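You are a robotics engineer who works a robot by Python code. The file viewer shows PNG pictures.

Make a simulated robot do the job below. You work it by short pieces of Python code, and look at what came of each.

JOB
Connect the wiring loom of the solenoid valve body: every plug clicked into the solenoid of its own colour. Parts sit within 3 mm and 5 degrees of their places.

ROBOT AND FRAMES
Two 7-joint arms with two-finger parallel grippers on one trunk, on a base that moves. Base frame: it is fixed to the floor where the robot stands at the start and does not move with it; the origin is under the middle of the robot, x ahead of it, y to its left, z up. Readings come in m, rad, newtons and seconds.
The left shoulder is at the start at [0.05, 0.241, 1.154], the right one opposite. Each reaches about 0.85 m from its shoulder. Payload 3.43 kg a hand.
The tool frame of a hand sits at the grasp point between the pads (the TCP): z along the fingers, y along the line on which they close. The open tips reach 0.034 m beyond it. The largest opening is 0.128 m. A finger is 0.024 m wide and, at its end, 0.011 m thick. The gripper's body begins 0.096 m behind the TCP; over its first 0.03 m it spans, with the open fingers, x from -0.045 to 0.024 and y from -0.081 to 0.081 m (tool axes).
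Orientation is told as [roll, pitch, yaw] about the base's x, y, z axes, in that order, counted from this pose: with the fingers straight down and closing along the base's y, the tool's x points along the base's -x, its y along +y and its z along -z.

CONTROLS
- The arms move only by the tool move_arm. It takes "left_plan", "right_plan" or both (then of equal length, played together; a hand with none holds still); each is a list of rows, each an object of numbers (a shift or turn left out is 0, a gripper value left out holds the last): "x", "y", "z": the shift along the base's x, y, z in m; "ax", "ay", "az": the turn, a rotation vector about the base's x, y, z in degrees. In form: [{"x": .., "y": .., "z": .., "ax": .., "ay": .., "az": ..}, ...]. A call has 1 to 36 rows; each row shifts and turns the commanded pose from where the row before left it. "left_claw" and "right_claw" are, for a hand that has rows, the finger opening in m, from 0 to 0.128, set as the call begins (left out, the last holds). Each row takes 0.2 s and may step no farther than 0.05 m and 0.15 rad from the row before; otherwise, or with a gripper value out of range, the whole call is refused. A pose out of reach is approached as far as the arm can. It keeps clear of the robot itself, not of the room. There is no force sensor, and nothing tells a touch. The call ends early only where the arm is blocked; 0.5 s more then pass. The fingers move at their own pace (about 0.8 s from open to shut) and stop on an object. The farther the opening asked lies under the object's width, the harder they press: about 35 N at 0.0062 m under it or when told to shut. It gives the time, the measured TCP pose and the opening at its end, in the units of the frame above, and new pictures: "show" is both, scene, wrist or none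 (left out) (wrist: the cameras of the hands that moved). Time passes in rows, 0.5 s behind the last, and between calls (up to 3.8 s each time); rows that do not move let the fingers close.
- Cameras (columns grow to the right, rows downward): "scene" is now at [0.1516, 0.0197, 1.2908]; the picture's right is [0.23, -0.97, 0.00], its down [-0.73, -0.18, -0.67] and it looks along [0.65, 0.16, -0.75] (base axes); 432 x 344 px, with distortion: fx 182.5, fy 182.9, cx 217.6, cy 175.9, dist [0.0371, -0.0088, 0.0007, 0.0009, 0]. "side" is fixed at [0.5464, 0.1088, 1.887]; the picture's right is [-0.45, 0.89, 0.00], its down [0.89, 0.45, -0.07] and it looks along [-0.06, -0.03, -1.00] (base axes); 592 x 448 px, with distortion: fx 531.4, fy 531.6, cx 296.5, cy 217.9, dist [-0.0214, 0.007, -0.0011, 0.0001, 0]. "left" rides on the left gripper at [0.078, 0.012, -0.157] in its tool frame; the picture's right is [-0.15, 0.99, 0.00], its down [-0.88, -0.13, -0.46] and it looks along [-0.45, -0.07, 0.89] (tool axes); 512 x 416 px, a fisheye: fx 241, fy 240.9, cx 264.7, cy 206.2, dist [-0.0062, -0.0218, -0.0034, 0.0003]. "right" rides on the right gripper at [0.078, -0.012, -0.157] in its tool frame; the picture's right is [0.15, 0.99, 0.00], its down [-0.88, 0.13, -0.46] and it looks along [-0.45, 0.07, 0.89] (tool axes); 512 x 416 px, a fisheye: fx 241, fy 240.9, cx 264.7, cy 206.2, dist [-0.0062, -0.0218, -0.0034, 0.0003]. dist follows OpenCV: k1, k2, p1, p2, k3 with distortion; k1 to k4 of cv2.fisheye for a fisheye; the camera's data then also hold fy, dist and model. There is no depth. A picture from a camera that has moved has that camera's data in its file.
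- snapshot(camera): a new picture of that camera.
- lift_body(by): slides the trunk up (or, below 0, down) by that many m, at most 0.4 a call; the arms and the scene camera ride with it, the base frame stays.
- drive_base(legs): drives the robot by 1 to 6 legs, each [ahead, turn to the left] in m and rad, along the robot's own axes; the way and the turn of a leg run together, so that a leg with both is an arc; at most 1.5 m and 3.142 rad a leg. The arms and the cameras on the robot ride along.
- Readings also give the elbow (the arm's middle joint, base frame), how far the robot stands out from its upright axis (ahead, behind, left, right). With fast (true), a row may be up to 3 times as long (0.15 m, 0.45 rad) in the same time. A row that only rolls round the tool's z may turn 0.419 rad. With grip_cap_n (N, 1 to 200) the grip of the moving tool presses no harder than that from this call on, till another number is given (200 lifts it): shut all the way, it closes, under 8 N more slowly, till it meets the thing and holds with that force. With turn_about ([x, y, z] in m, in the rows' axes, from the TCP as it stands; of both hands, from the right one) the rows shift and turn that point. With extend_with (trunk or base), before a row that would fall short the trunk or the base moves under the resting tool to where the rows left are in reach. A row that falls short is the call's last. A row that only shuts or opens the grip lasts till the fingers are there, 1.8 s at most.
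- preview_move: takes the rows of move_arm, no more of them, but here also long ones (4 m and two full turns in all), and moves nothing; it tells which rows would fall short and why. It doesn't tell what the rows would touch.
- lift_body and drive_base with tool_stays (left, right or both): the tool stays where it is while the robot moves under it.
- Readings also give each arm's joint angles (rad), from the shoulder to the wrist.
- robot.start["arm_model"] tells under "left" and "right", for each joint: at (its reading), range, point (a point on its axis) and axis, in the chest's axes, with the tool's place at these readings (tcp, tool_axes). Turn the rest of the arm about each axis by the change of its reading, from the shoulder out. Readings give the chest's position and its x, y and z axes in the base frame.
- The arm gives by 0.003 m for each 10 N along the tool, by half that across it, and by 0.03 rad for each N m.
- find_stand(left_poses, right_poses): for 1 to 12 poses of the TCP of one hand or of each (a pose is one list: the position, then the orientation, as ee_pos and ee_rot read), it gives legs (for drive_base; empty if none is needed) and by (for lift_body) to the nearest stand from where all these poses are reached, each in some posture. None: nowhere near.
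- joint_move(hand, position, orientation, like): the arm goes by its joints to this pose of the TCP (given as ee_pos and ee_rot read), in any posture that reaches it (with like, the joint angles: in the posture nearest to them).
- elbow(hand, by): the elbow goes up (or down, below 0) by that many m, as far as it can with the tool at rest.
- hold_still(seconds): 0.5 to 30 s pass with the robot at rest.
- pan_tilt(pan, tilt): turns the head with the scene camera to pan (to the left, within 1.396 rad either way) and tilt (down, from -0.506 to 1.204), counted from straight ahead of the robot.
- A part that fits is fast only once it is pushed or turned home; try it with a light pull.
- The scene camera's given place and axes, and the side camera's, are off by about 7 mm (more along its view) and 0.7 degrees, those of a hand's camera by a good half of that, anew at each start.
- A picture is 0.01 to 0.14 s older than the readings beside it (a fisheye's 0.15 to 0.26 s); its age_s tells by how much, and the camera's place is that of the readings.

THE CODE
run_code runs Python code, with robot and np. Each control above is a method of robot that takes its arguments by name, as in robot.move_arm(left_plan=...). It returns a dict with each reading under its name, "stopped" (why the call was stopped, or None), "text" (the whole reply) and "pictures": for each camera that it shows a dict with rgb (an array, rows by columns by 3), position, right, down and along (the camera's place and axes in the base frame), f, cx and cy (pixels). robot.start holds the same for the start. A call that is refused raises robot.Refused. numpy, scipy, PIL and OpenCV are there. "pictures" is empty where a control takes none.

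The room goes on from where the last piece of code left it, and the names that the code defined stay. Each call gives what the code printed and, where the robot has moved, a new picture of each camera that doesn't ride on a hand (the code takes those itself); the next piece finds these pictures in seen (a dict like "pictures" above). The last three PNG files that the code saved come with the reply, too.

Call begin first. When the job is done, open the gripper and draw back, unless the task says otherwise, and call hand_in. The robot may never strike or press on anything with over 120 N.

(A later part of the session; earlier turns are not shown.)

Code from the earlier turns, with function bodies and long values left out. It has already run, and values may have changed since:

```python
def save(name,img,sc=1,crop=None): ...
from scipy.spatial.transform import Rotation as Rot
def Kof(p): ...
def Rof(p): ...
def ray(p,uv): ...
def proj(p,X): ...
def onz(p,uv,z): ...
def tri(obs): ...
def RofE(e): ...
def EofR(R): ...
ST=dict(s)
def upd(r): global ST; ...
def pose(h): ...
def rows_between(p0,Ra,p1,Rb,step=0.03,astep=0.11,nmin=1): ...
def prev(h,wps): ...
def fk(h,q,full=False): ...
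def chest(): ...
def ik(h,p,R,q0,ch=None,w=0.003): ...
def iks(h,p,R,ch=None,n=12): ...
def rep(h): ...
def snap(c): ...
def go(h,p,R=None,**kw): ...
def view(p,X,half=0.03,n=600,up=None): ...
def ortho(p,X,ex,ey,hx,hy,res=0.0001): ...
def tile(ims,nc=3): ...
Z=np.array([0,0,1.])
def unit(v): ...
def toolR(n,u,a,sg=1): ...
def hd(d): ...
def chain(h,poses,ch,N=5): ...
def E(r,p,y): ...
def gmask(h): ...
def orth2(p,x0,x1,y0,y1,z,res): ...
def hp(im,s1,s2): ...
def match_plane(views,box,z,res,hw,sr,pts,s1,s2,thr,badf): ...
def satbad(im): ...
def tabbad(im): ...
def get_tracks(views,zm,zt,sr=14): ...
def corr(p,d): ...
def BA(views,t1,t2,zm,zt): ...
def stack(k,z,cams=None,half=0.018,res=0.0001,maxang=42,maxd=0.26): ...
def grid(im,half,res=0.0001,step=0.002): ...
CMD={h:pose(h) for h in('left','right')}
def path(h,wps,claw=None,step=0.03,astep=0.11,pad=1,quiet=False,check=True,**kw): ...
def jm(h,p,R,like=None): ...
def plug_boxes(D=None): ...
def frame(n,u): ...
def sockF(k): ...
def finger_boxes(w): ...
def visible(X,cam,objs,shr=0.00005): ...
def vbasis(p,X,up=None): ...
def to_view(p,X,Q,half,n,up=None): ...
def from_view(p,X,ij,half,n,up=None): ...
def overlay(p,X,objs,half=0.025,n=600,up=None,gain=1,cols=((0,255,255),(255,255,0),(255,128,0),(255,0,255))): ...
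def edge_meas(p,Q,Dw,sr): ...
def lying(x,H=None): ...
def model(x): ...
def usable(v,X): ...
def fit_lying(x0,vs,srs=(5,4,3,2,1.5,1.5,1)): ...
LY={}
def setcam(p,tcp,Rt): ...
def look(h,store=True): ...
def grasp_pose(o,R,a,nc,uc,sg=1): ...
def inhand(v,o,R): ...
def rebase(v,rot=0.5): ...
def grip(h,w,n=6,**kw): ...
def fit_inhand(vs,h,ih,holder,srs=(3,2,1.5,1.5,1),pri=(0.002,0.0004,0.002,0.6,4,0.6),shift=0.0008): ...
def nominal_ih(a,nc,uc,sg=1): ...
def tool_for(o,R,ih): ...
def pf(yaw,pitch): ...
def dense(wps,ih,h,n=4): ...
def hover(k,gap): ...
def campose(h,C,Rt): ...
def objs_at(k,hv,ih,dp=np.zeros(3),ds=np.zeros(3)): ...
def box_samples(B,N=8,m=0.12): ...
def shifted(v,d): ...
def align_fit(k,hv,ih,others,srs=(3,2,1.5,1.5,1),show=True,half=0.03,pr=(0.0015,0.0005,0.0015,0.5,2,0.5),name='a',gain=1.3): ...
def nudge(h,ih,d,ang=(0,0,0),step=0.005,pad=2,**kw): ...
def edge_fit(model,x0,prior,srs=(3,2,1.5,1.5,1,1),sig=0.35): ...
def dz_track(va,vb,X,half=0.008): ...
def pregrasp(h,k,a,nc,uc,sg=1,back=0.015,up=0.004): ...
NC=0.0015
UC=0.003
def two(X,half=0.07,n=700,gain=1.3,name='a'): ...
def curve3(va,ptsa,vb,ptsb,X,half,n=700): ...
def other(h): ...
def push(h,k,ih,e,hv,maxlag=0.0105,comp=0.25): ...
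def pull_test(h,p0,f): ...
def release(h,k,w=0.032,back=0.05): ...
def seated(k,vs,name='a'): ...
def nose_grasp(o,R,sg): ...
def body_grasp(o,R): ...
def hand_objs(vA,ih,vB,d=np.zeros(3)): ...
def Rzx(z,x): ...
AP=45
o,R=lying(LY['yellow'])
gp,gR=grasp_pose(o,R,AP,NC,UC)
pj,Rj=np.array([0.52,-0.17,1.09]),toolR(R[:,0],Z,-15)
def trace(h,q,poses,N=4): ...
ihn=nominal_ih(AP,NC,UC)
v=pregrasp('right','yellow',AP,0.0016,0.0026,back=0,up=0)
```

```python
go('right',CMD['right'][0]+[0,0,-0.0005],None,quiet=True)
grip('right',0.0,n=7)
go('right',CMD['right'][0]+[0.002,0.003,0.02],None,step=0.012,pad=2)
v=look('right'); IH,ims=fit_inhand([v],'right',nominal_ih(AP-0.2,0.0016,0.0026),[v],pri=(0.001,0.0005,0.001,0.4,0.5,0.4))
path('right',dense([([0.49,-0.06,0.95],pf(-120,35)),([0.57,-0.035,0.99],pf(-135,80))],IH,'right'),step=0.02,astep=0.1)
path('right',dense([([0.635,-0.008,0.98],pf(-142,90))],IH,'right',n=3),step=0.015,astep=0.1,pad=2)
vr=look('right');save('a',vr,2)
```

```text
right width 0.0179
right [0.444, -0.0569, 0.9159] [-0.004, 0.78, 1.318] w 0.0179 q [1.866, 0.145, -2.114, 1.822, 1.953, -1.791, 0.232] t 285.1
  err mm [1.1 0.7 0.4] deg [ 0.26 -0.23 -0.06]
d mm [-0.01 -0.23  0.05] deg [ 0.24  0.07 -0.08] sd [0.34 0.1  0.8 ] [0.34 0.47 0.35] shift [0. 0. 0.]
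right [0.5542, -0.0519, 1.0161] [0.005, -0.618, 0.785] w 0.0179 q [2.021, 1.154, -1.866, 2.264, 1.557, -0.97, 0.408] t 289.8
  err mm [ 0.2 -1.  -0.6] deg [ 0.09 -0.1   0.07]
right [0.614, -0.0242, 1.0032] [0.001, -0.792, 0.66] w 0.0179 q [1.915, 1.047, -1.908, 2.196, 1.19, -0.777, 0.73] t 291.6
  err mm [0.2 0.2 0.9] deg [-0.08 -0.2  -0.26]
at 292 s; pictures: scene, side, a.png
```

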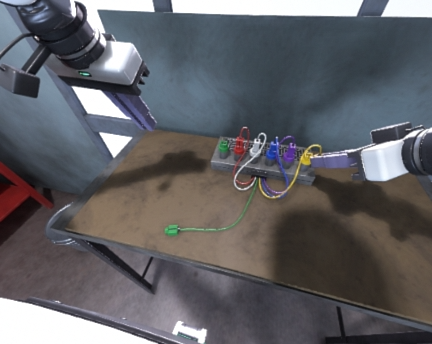

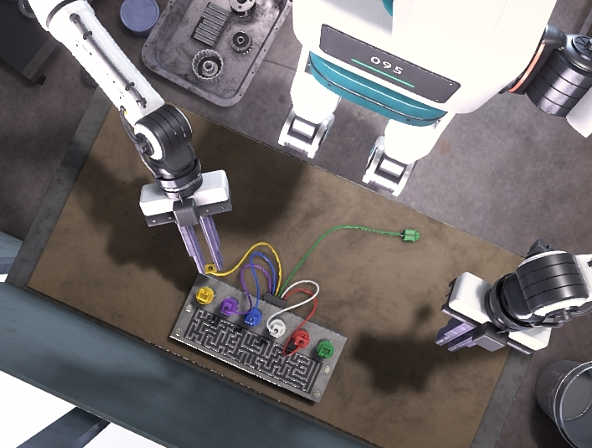

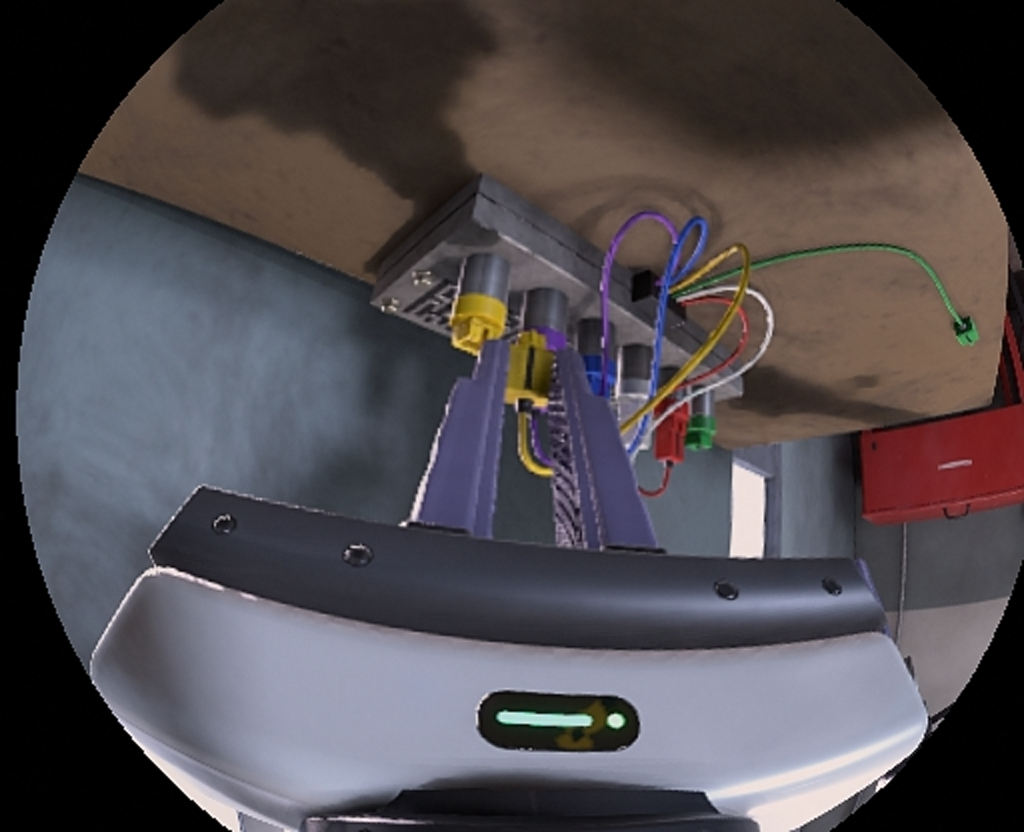

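```python
o,R=hover('yellow',0.008)
path('right',dense([(o+[-0.012,0,0],pf(-150,90)),(o,pf(-160,90)),(o,R)],IH,'right',n=2),step=0.008,astep=0.08,pad=2)
vr=look('right'); save('b',vr,2)
zt=np.cos(np.radians(25))*hd(-84)-np.sin(np.radians(25))*Z
oR=Rzx(zt,-Z); op,_=campose('left',[0.705,0.17,1.065],oR); print(op)
wps=[([0.60,0.25,1.12],E(0,-55,-45)),(op+[-0.03,0.08,0.04],oR),(op,oR)]
print(prev('left',wps))
```

```text
right [0.6604, -0.0043, 1.0] [-0.001, -0.794, 0.056] w 0.0179 q [1.854, 0.646, -1.848, 2.063, 0.908, -1.283, 1.562] t 295.1
  err mm [-0.  -1.1  0.8] deg [-0.26 -0.23  0.25]
[ 0.7116 -0.005   1.0716]
every row is in reach
at 295 s; pictures: scene, side, b.png
```

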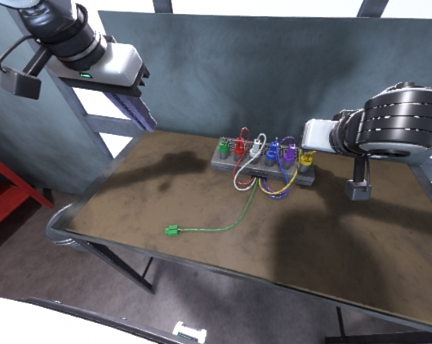

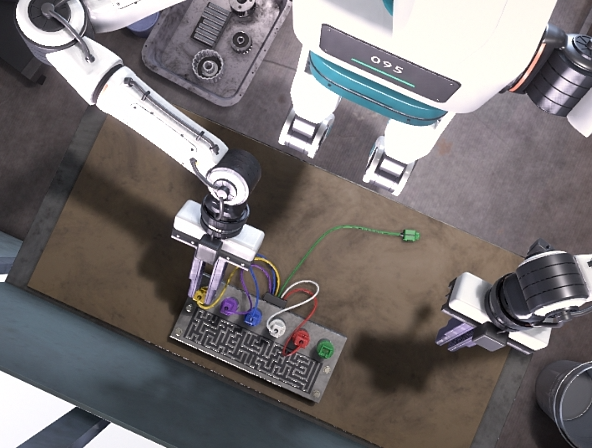

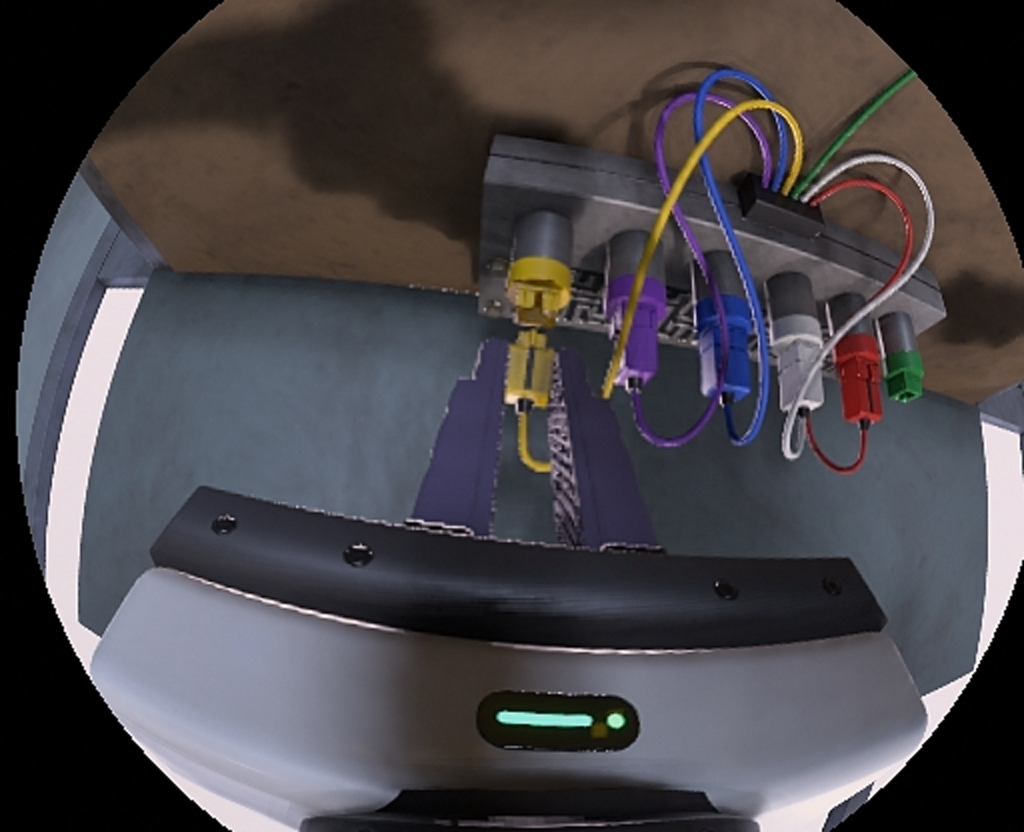

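```python
op,_=campose('left',[0.712,0.205,1.065],oR)
path('left',[([0.58,0.28,1.13],E(0,-55,-45)),(op+[-0.03,0.08,0.04],oR),(op,oR)],pad=2)
vl=look('left');vr=look('right'); save('b',vl,2)
IH2,e,ang=align_fit('yellow',vr,IH,[vl],pr=(0.001,0.0003,0.001,0.4,0.5,0.4),gain=1.2,srs=(2,1.5,1.5,1))
```

```text
left [0.7189, 0.028, 1.0721] [-0.003, -1.133, -1.466] w 0.0097 q [1.504, 0.248, -1.361, 0.976, 2.325, -0.958, -1.052] t 299.8
  err mm [ 0.3 -2.   0.5] deg [ 0.08  0.08 -0.15]
ih d [-0.07 -0.04  0.06] [-0.22 -0.11 -0.22] cam shifts [-0.5  0.4  0.9  0.8 -0.2  0.4]
nose tip - rim centre (base mm) [-0.38  0.06  8.9 ] tilt deg [ 0.16 -0.21  0.53]
at 300 s; pictures: scene, side, b.png, a.png
```

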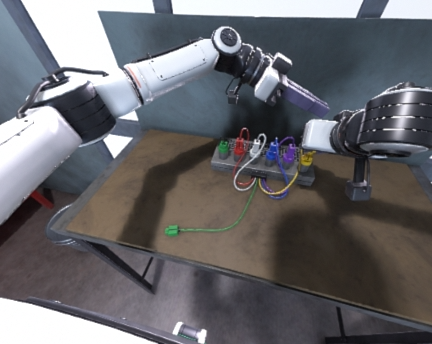

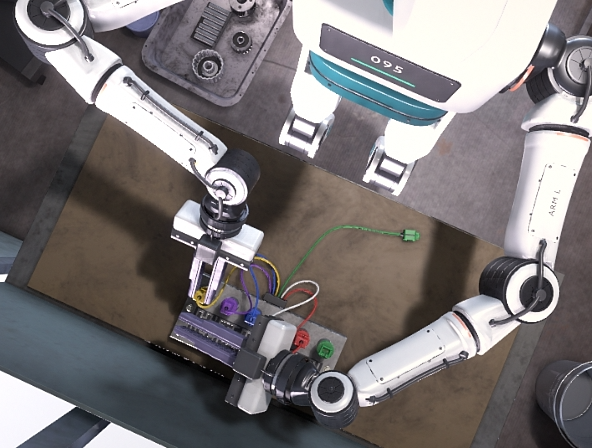

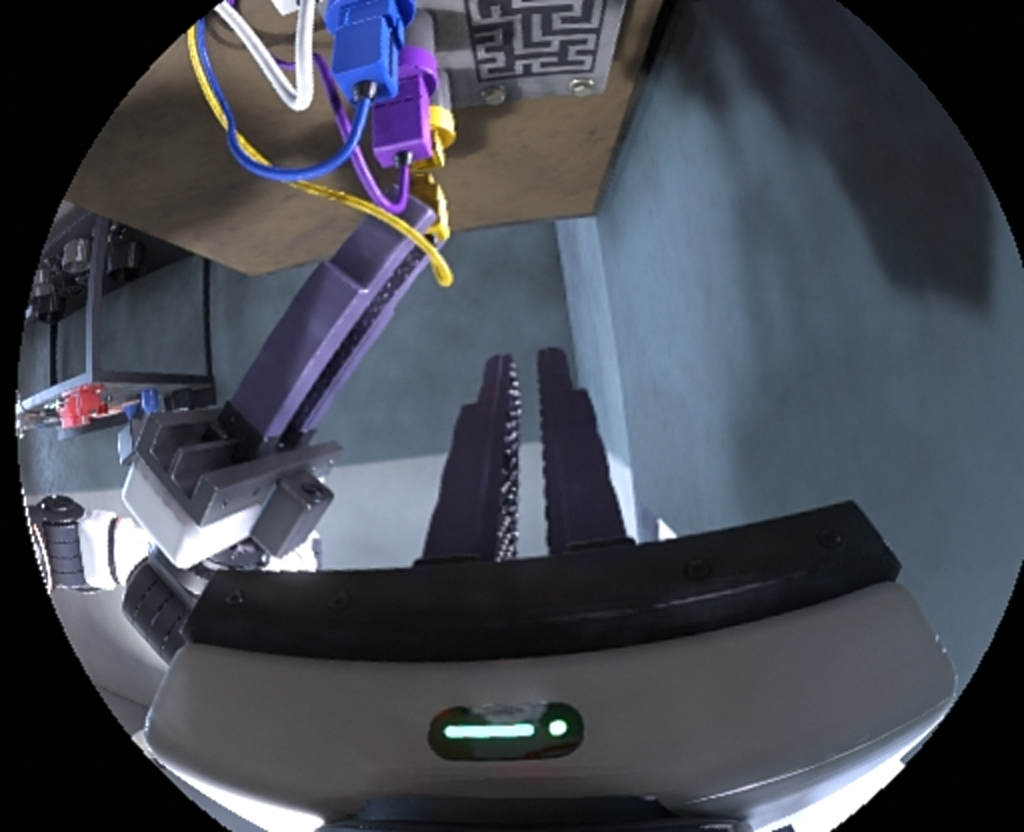

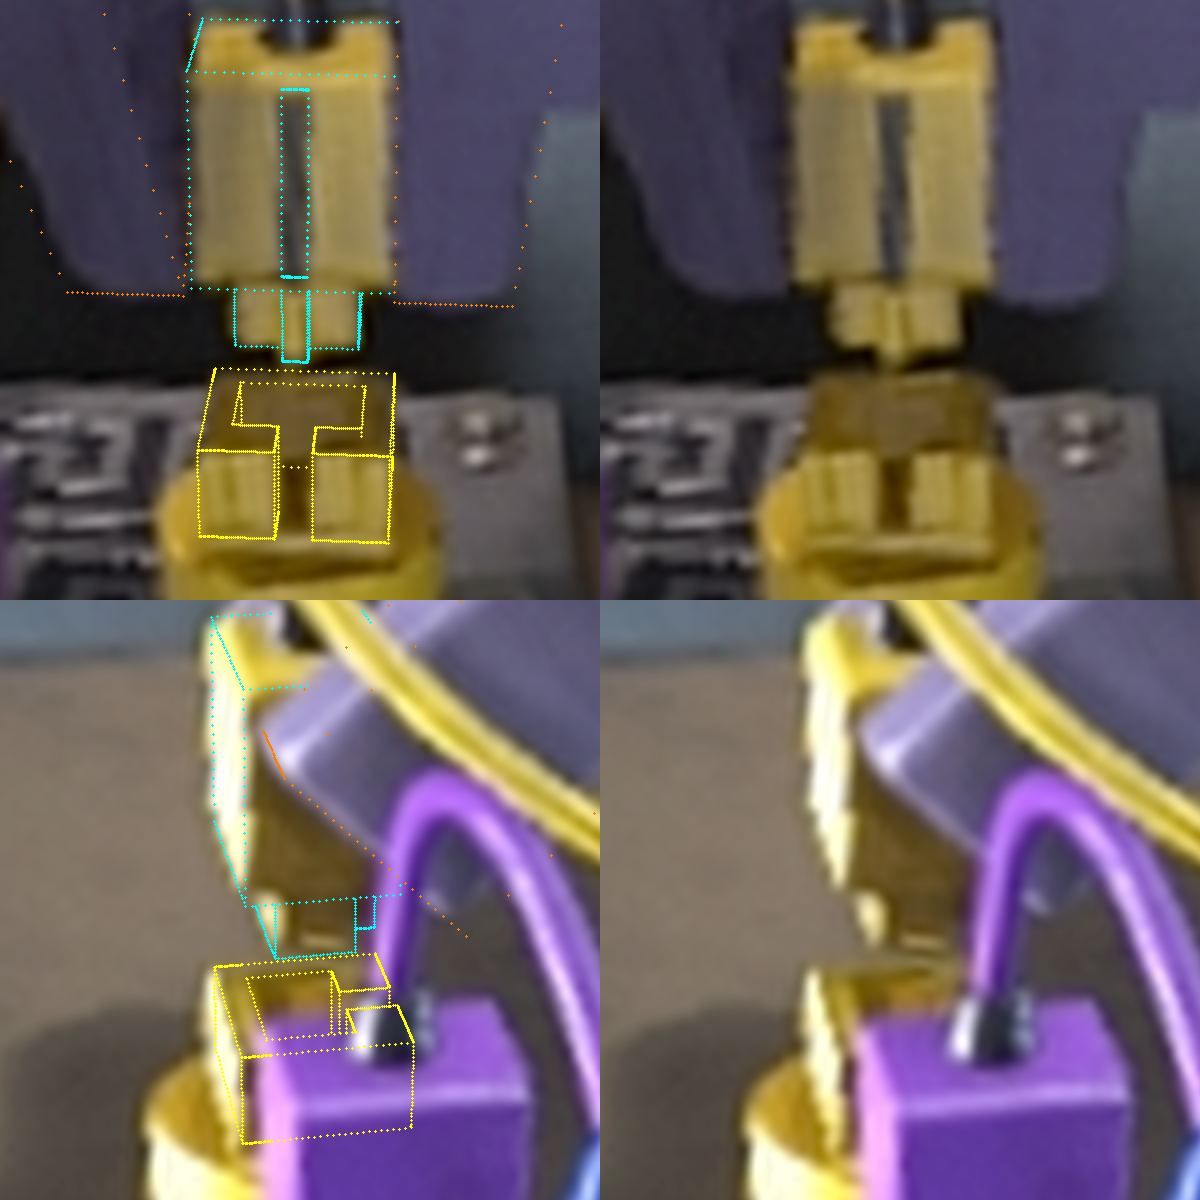

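```python
IH=IH2
nudge('right',IH,-e*[0.6,0.6,1]+[0,0,0.0022],-0.5*ang)
vl=look('left');vr=look('right')
IH2,e,ang=align_fit('yellow',vr,IH,[vl],pr=(0.0005,0.0003,0.0005,0.3,0.4,0.3),gain=1.0,srs=(2,1.5,1.5,1))
```

```text
right [0.6593, -0.0049, 0.9924] [0.009, -0.79, 0.037] w 0.0179 q [1.843, 0.641, -1.862, 2.061, 0.892, -1.274, 1.587] t 300.7
  err mm [-1.4 -1.8 -0.2] deg [ 0.22 -0.09 -0.16]
ih d [ 0.04 -0.12 -0.06] [-0.02 -0.06 -0.1 ] cam shifts [-0.6  0.7  0.8  0.9 -0.1  0.5]
nose tip - rim centre (base mm) [-0.82 -0.29  1.92] tilt deg [ 0.13 -0.18 -0.01]
at 301 s; pictures: scene, side, a.png
```

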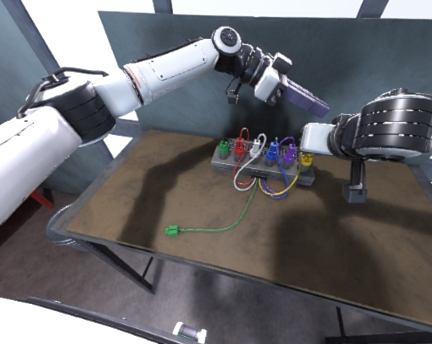

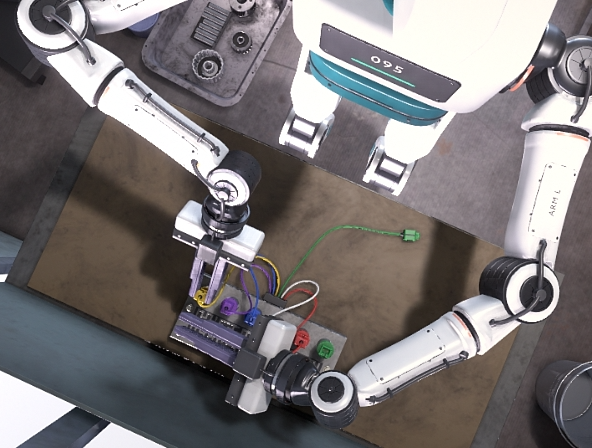

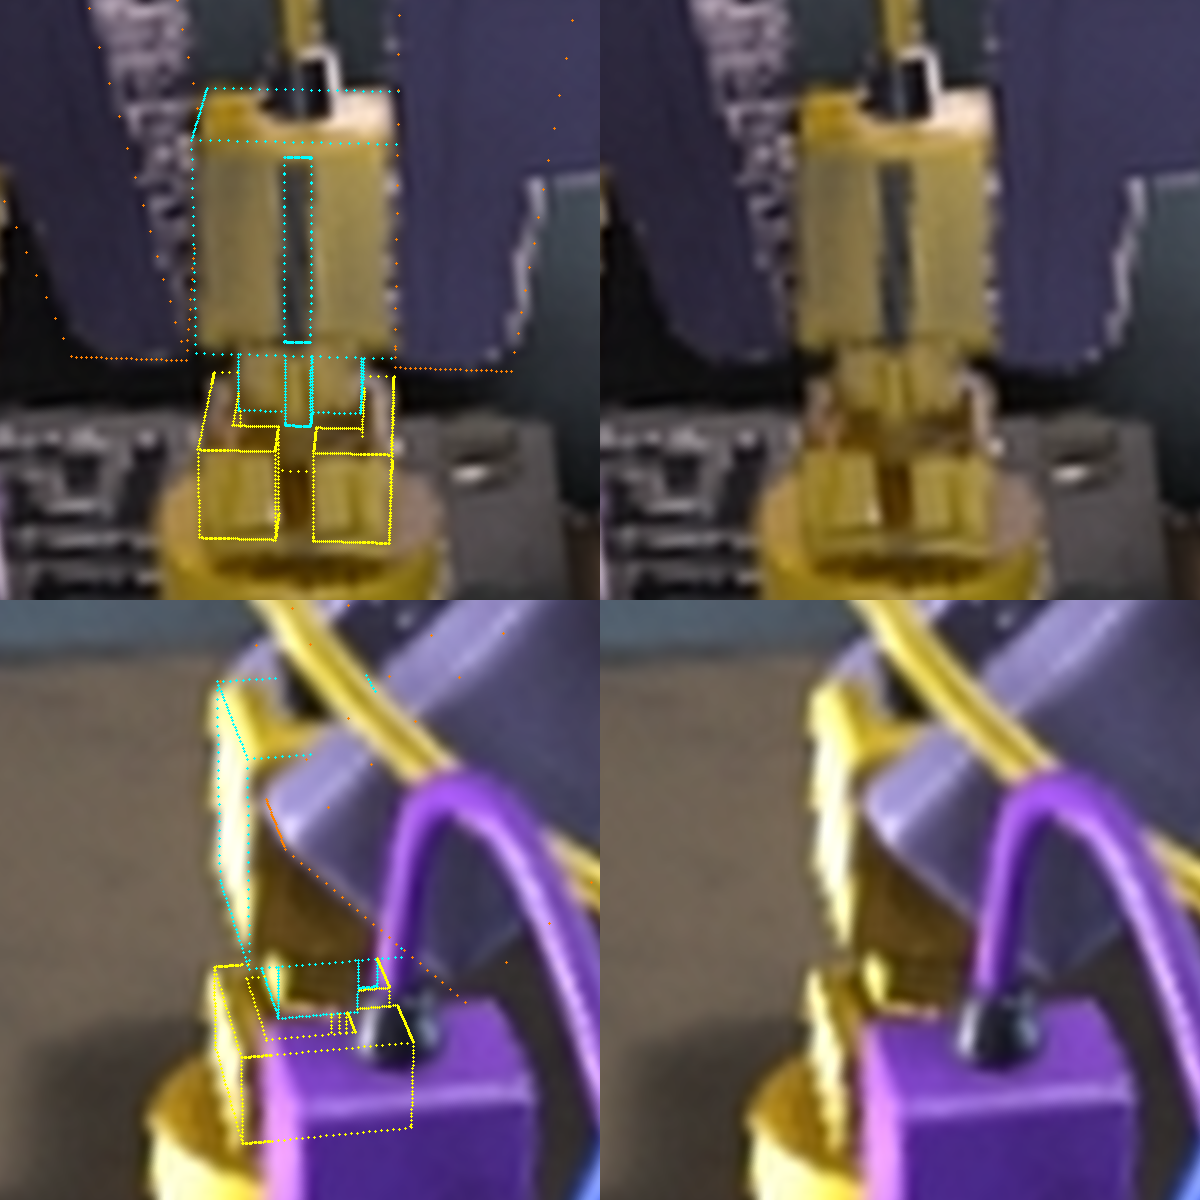

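```python
IH=IH2
p0,f=push('right','yellow',IH,e*[1.2,1.2,1],vr)
vl=look('left');vr=look('right')
IH2,e,ang=align_fit('yellow',vr,IH,[vl],pr=(0.0007,0.0003,0.0007,0.3,1,0.3),gain=1.1,srs=(2,1.5,1.5,1))
```

```text
cmd 3.0 depth -0.6 lag 1.7 [1.1 1.3]
cmd 6.0 depth 0.6 lag 3.5 [0.5 0.6]
cmd 9.0 depth 2.4 lag 4.7 [0.8 1.2]
cmd 12.0 depth 2.9 lag 7.2 [1.5 1.4]
cmd 14.0 depth 3.9 lag 8.2 [1.  0.7]
cmd 16.0 depth 8.4 lag 5.7 [1.9 0.9]
cmd 19.0 depth 8.8 lag 8.3 [1.4 1. ]
ih d [-0.02 -0.04  0.1 ] [ 0.18 -0.47 -0.08] cam shifts [-0.3  0.   0.5 -0.8 -0.2  0.3]
nose tip - rim centre (base mm) [ 1.62 -0.29 -8.73] tilt deg [-0.27 -1.33 -0.22]
at 308 s; pictures: scene, side, a.png
```

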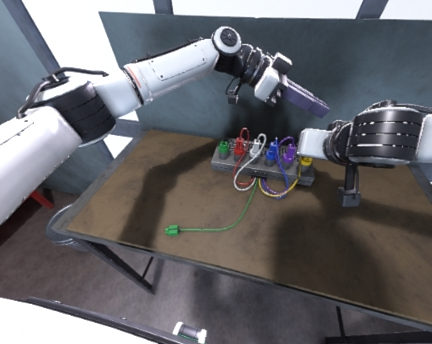

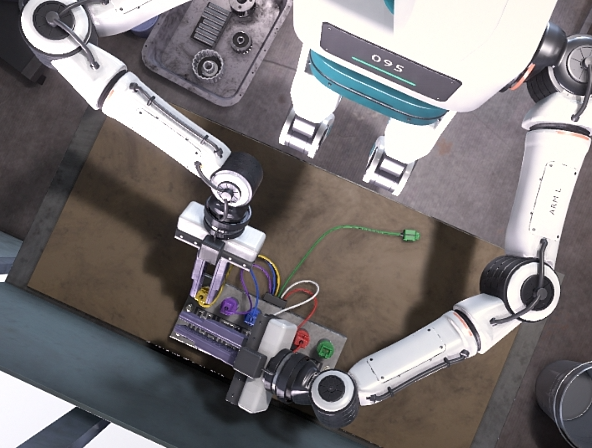

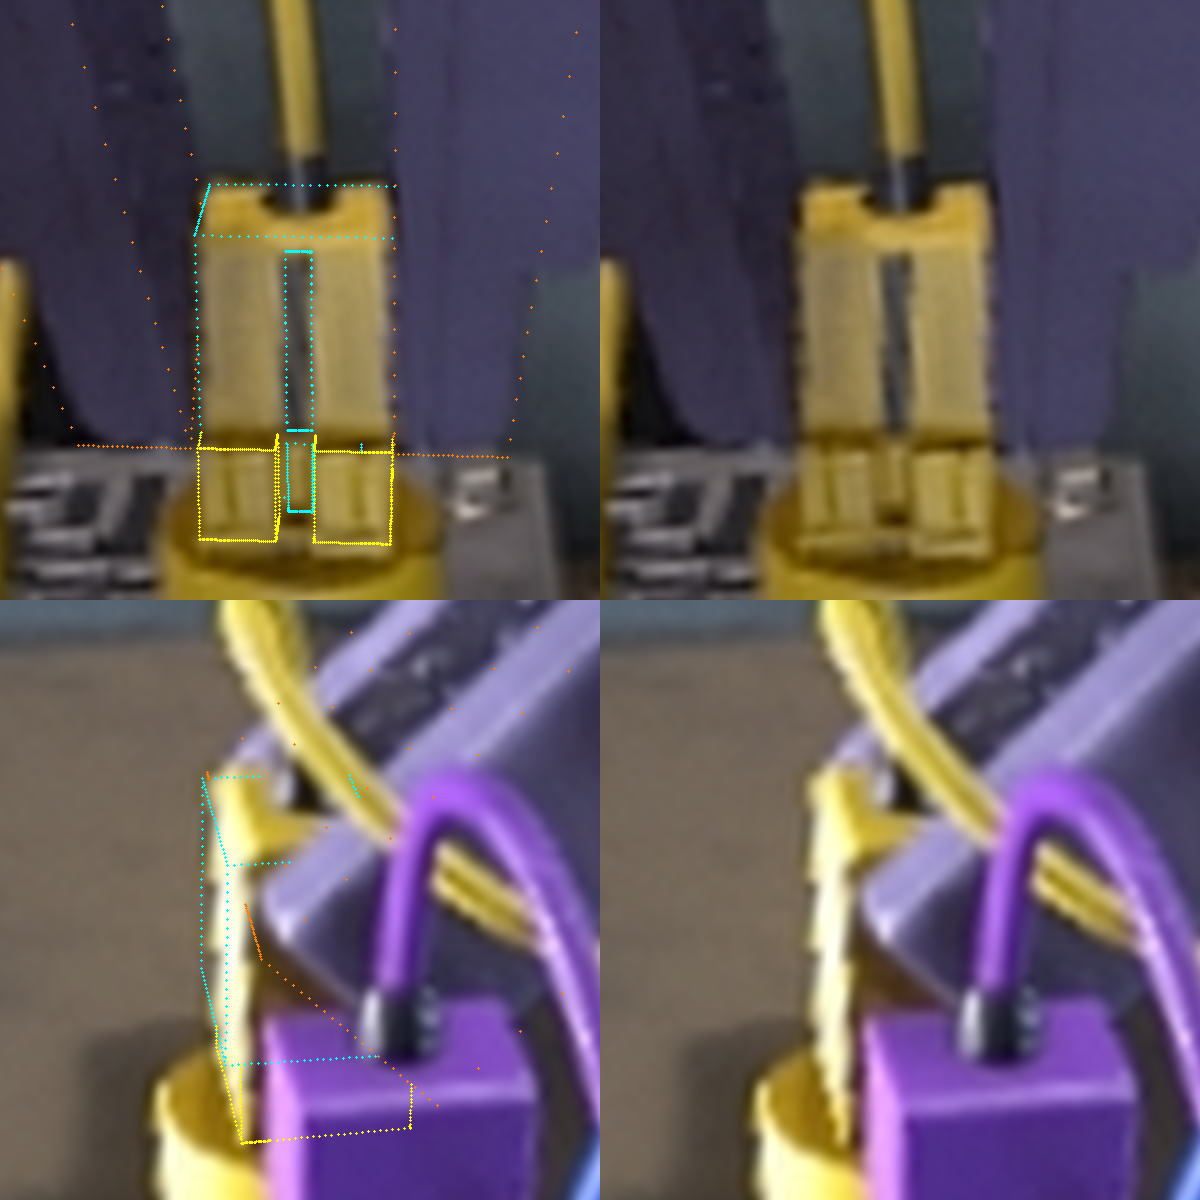

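```python
pv=pull_test('right',p0,f)
release('right','yellow',w=0.028,back=0.07)
vl=look('left');vr=look('right'); seated('yellow',[vl,vr]); save('b',vr,2)
```

```text
pull cmd 0.0 moved 1.1 [ 1.6 -0.4]
pull cmd 4.0 moved 1.7 [ 0.5 -0.3]
pull cmd 0.0 moved 1.0 [ 0.  -0.7]
right width 0.0279
right [0.6117, -0.0058, 1.0318] [0.008, -0.786, 0.04] w 0.0279 q [1.934, 0.684, -1.785, 2.222, 1.009, -1.398, 1.621] t 314.9
  err mm [-0.2 -0.6  0.7] deg [ 0.17  0.13 -0.03]
at 315 s; pictures: scene, side, a.png, b.png
```

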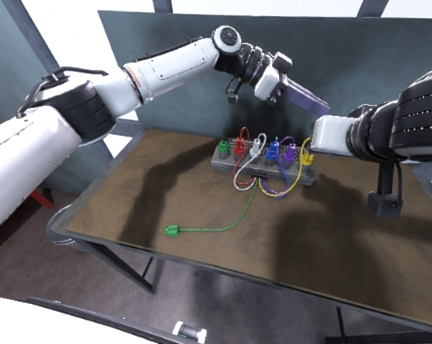

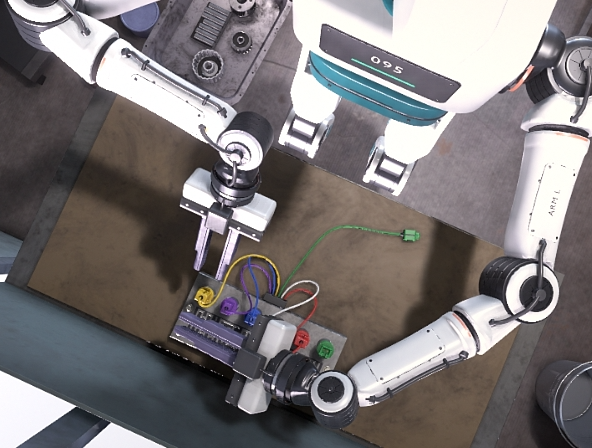

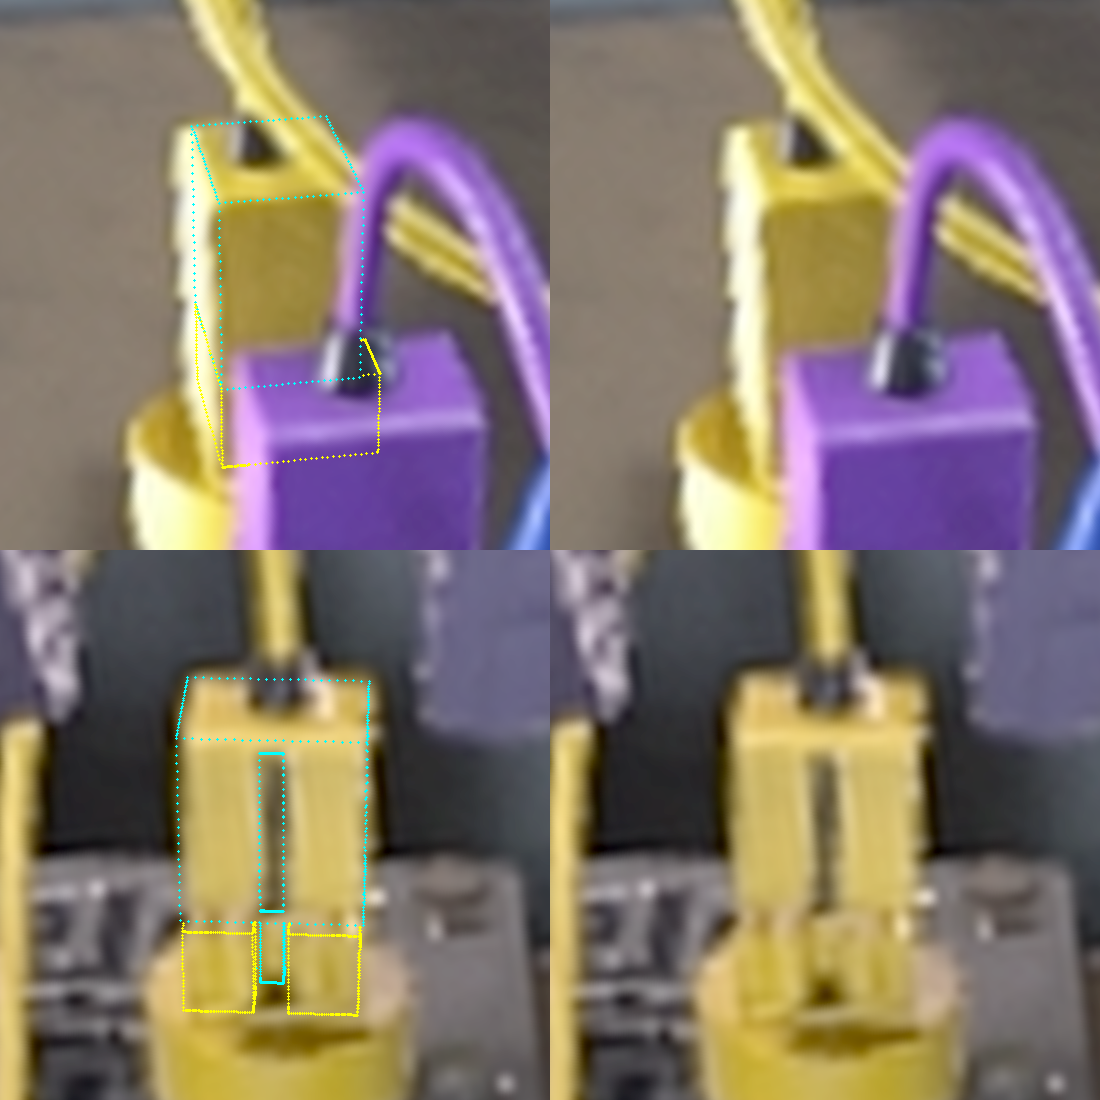

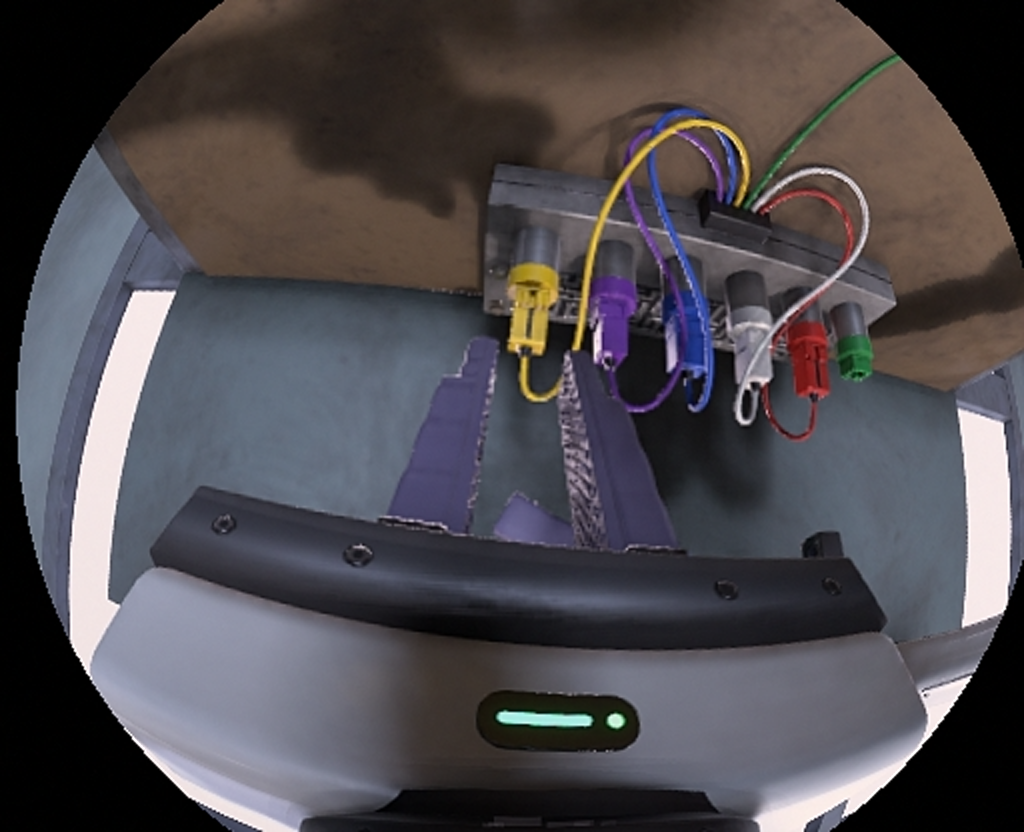

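```python
p,R=CMD['left']
path('left',[(p+[-0.03,0.08,0.05],R),([0.60,0.30,1.12],toolR(hd(100),Z,-45)),([0.52,0.38,1.10],toolR(hd(110),Z,-15))])
p,R=CMD['right']
path('right',[(p+[-0.01,-0.03,0.05],R),([0.56,-0.08,1.10],E(0,-40,30))])
o,R=lying(LY['green']); Ho=np.array([0.53,0.225,1.01]); HR=pf(98,75)
for sg in(1,-1):
    gp,gR=nose_grasp(o,R,sg); print('sg',sg)
    for q,m in iks('left',gp,gR):
        if q[0]>1: trace('left',q,[(gp,gR),nose_grasp(Ho,HR,sg)])
```

```text
left [0.522, 0.3799, 1.1037] [-0.001, -0.263, -1.216] w 0.0097 q [2.004, 1.098, -1.532, 1.827, 2.004, -1.686, -0.436] t 318.8
  err mm [ 2.  -0.1  3.7] deg [-0.08  0.03  0.31]
right [0.5597, -0.0807, 1.1007] [-0.001, -0.703, 0.53] w 0.0279 q [2.094, 1.211, -1.639, 2.286, 1.574, -1.19, 0.661] t 320.6
  err mm [-0.3 -0.7  0.7] deg [ 0.1  -0.26  0.33]
sg 1
[ 1.37  1.2  -1.38  2.35  1.61 -1.31 -0.18] 0.0001 0.17
[ 0.94  1.28 -0.95  2.24  1.79 -1.12 -0.52] 0.0 0.27
[ 0.4   1.08 -0.34  2.09  1.91 -1.17 -0.8 ] 0.0 0.42
[ 0.29  0.78 -0.14  1.91  2.   -1.27 -1.02] 0.0 0.6

sg -1
[ 1.41  1.2  -1.43  2.35 -1.53  1.29 -0.19] 0.0001 0.17
[ 1.11  1.31 -1.14  2.24 -1.32  1.07 -0.53] 0.0 0.27
[ 0.85  1.31 -0.94  2.09 -0.99  0.91 -0.95] 0.0 0.42
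[ 0.61  1.17 -0.74  1.91 -0.69  0.92 -1.32] 0.0 0.6
at 321 s; pictures: scene, side
```

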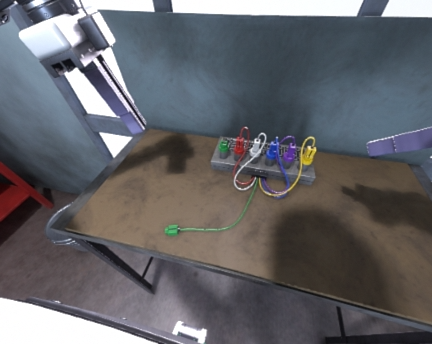

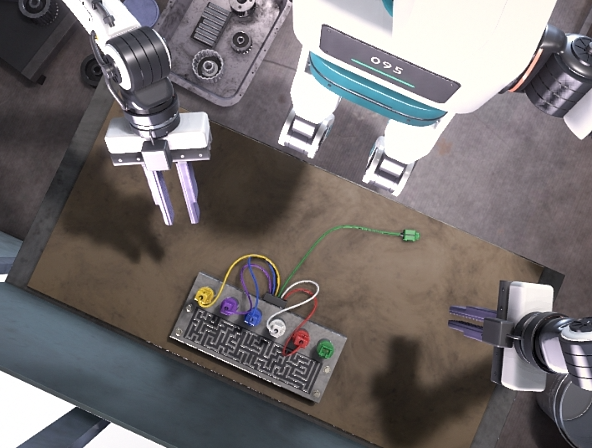

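```python
gp,gR=nose_grasp(o,R,-1)
pj=np.array([0.50,0.40,1.10])
sol=[q for q,m in iks('left',pj,gR,n=20) if q[0]>1 and q[1]>0 and q[5]>0]; print(sol)
jm('left',pj,gR,sol[0])
path('left',[(gp+[0.01,0.01,0.10],gR),(gp+[0,0,0.04],gR)],claw=0.036)
v=pregrasp('left','green',0,0.024,-0.0052,sg=-1,back=0.018,up=0)
```

```text
[array([ 2.249 ,  1.0019, -1.8226,  1.8494, -1.1355,  1.7851, -0.4204])]
left [0.501, 0.3997, 1.1003] [-0.002, 0.004, 1.915] w 0.0097 q [2.178, 1.012, -1.738, 1.852, -1.162, 1.813, -0.401] t 326.3
left [0.4073, 0.308, 0.9387] [-0.002, 0.002, 1.915] w 0.0355 q [1.96, 0.965, -1.906, 2.389, -1.429, 1.403, 0.112] t 328.5
  err mm [-1.9 -1.6  0.6] deg [-0.07 -0.15  0.14]
left [0.4088, 0.3108, 0.9159] [-0.002, 0.002, 1.913] w 0.0355 q [1.904, 0.96, -1.939, 2.391, -1.51, 1.368, 0.124] t 329.4
  err mm [-0.4  1.2 -0.2] deg [-0.07 -0.15  0.03]
[  0.4178   0.2872 112.2357] tcp-cmd [-0.4604  0.1578  0.186 ] tip centre in plug frame mm [24.2831 -0.2052 12.9861]
at 329 s; pictures: scene, side, a.png
```

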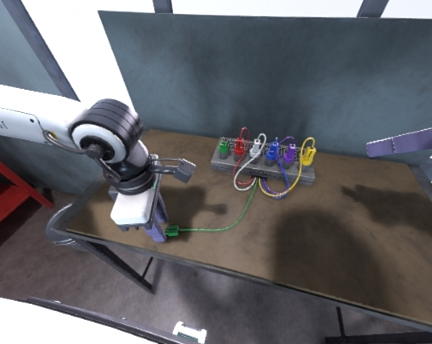

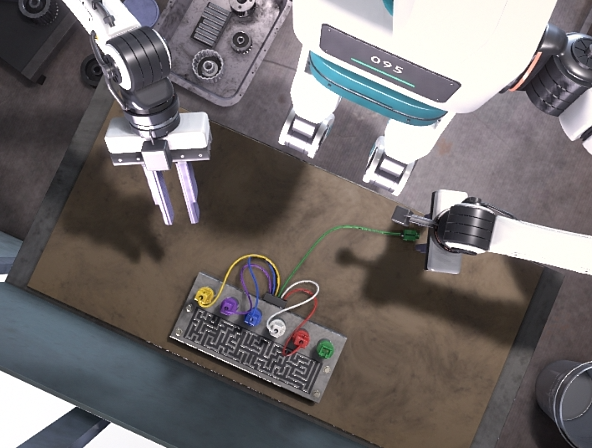

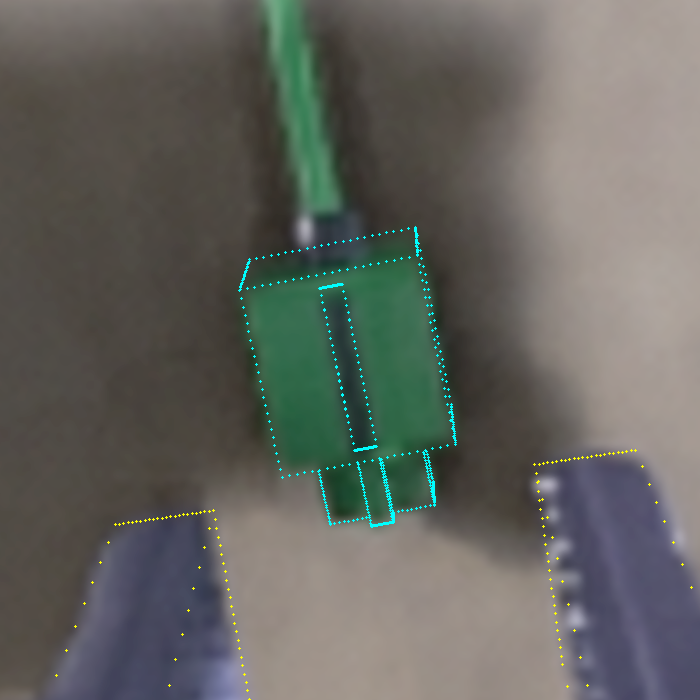

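```python
v=pregrasp('left','green',0,0.0238,-0.0056,sg=-1,back=0,up=0)
```

```text
left [0.4079, 0.3092, 0.8987] [-0.002, 0.004, 1.956] w 0.0355 q [1.861, 0.953, -1.967, 2.391, -1.574, 1.34, 0.182] t 330.3
  err mm [-0.9  0.   1. ] deg [-0.17 -0.19 -0.16]
[  0.4181   0.287  111.0771] tcp-cmd [-0.7198 -0.0004  1.2348] tip centre in plug frame mm [24.1301  1.247  -4.3649]
at 330 s; pictures: scene, side, a.png
```

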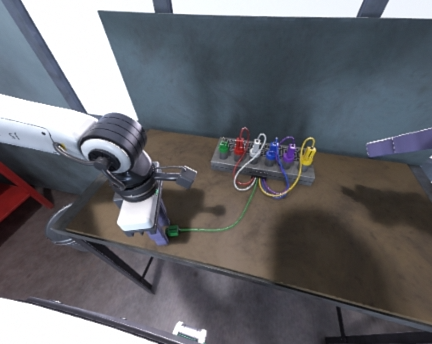

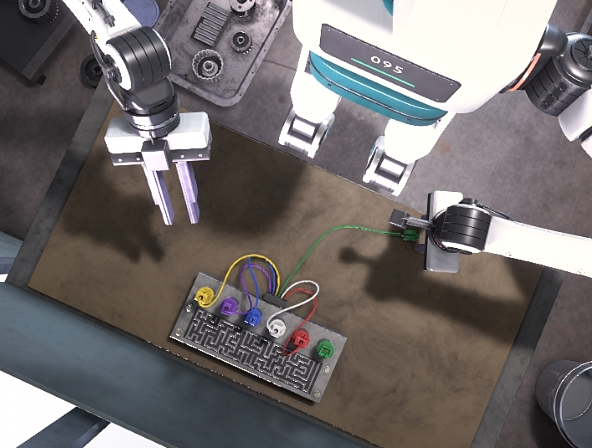

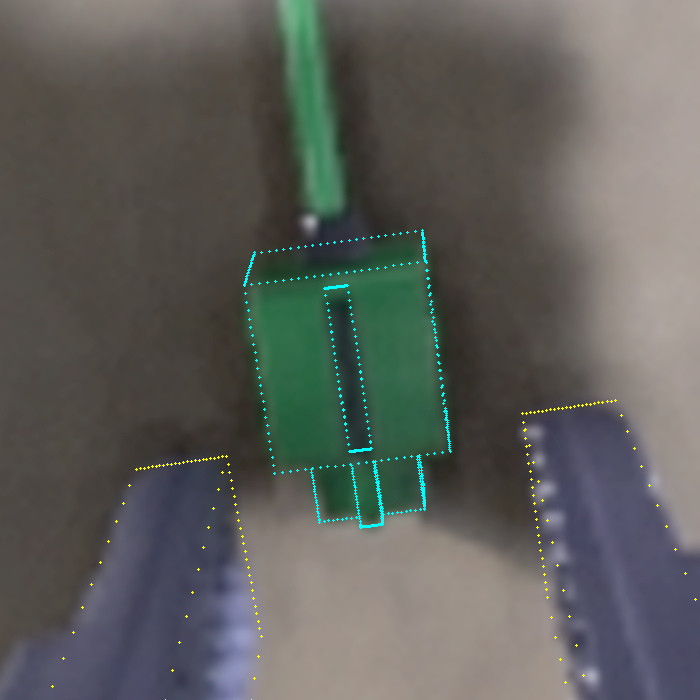

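```python
o,R=lying(LY['green'])
go('left',CMD['left'][0]-0.0011*R[:,1]-0.0009*Z-0.0002*R[:,0],None,pad=2,quiet=True)
grip('left',0.0,n=7)
assert 0.009<ST['left_width']<0.013
v=look('left'); IHA,ims=fit_inhand([v],'left',nominal_ih(0,0.0238,-0.0054,-1),[v],pri=(0.001,0.0007,0.0007,0.4,0.4,0.5))
go('left',CMD['left'][0]-0.004*R[:,0]+0.02*Z,None,step=0.01,pad=2)
path('left',dense([([0.47,0.26,0.955],pf(106,35)),(Ho,HR)],IHA,'left'),step=0.02,astep=0.09,pad=2)
vl=look('left'); IHA2,ims2=fit_inhand([vl],'left',IHA,[vl],pri=(0.001,0.0005,0.001,0.5,1,1))
save('a',np.hstack(ims+ims2)); save('b',vl,2)
bp,bR=body_grasp(Ho,HR)
print(prev('right',[(bp-0.10*bR[:,2]+[0,-0.03,0.04],bR),(bp,bR),body_grasp(*hover('green',0.03))]))
```

```text
left width 0.0111
d mm [0.33 0.28 0.12] deg [ 0.06  0.01 -0.03] sd [0.24 0.08 0.62] [0.35 0.39 0.38] shift [0. 0. 0.]
left [0.4118, 0.3065, 0.9172] [-0.002, 0.004, 1.956] w 0.0111 q [1.894, 0.944, -1.923, 2.379, -1.506, 1.374, 0.171] t 334.1
  err mm [0.4 0.8 0.4] deg [-0.17 -0.19 -0.16]
left [0.5254, 0.2594, 0.9942] [-0.013, 1.313, 1.698] w 0.0111 q [1.374, 1.267, -1.674, 1.902, -0.265, 0.785, -1.681] t 337.9
  err mm [-0.2  0.7  0.1] deg [-0.21 -0.21  0.07]
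d mm [-0.07  0.08  0.16] deg [ 0.08 -0.26 -0.49] sd [0.31 0.09 0.8 ] [0.43 0.84 0.39] shift [0. 0. 0.]
every row is in reach
at 338 s; pictures: scene, side, a.png, b.png
```

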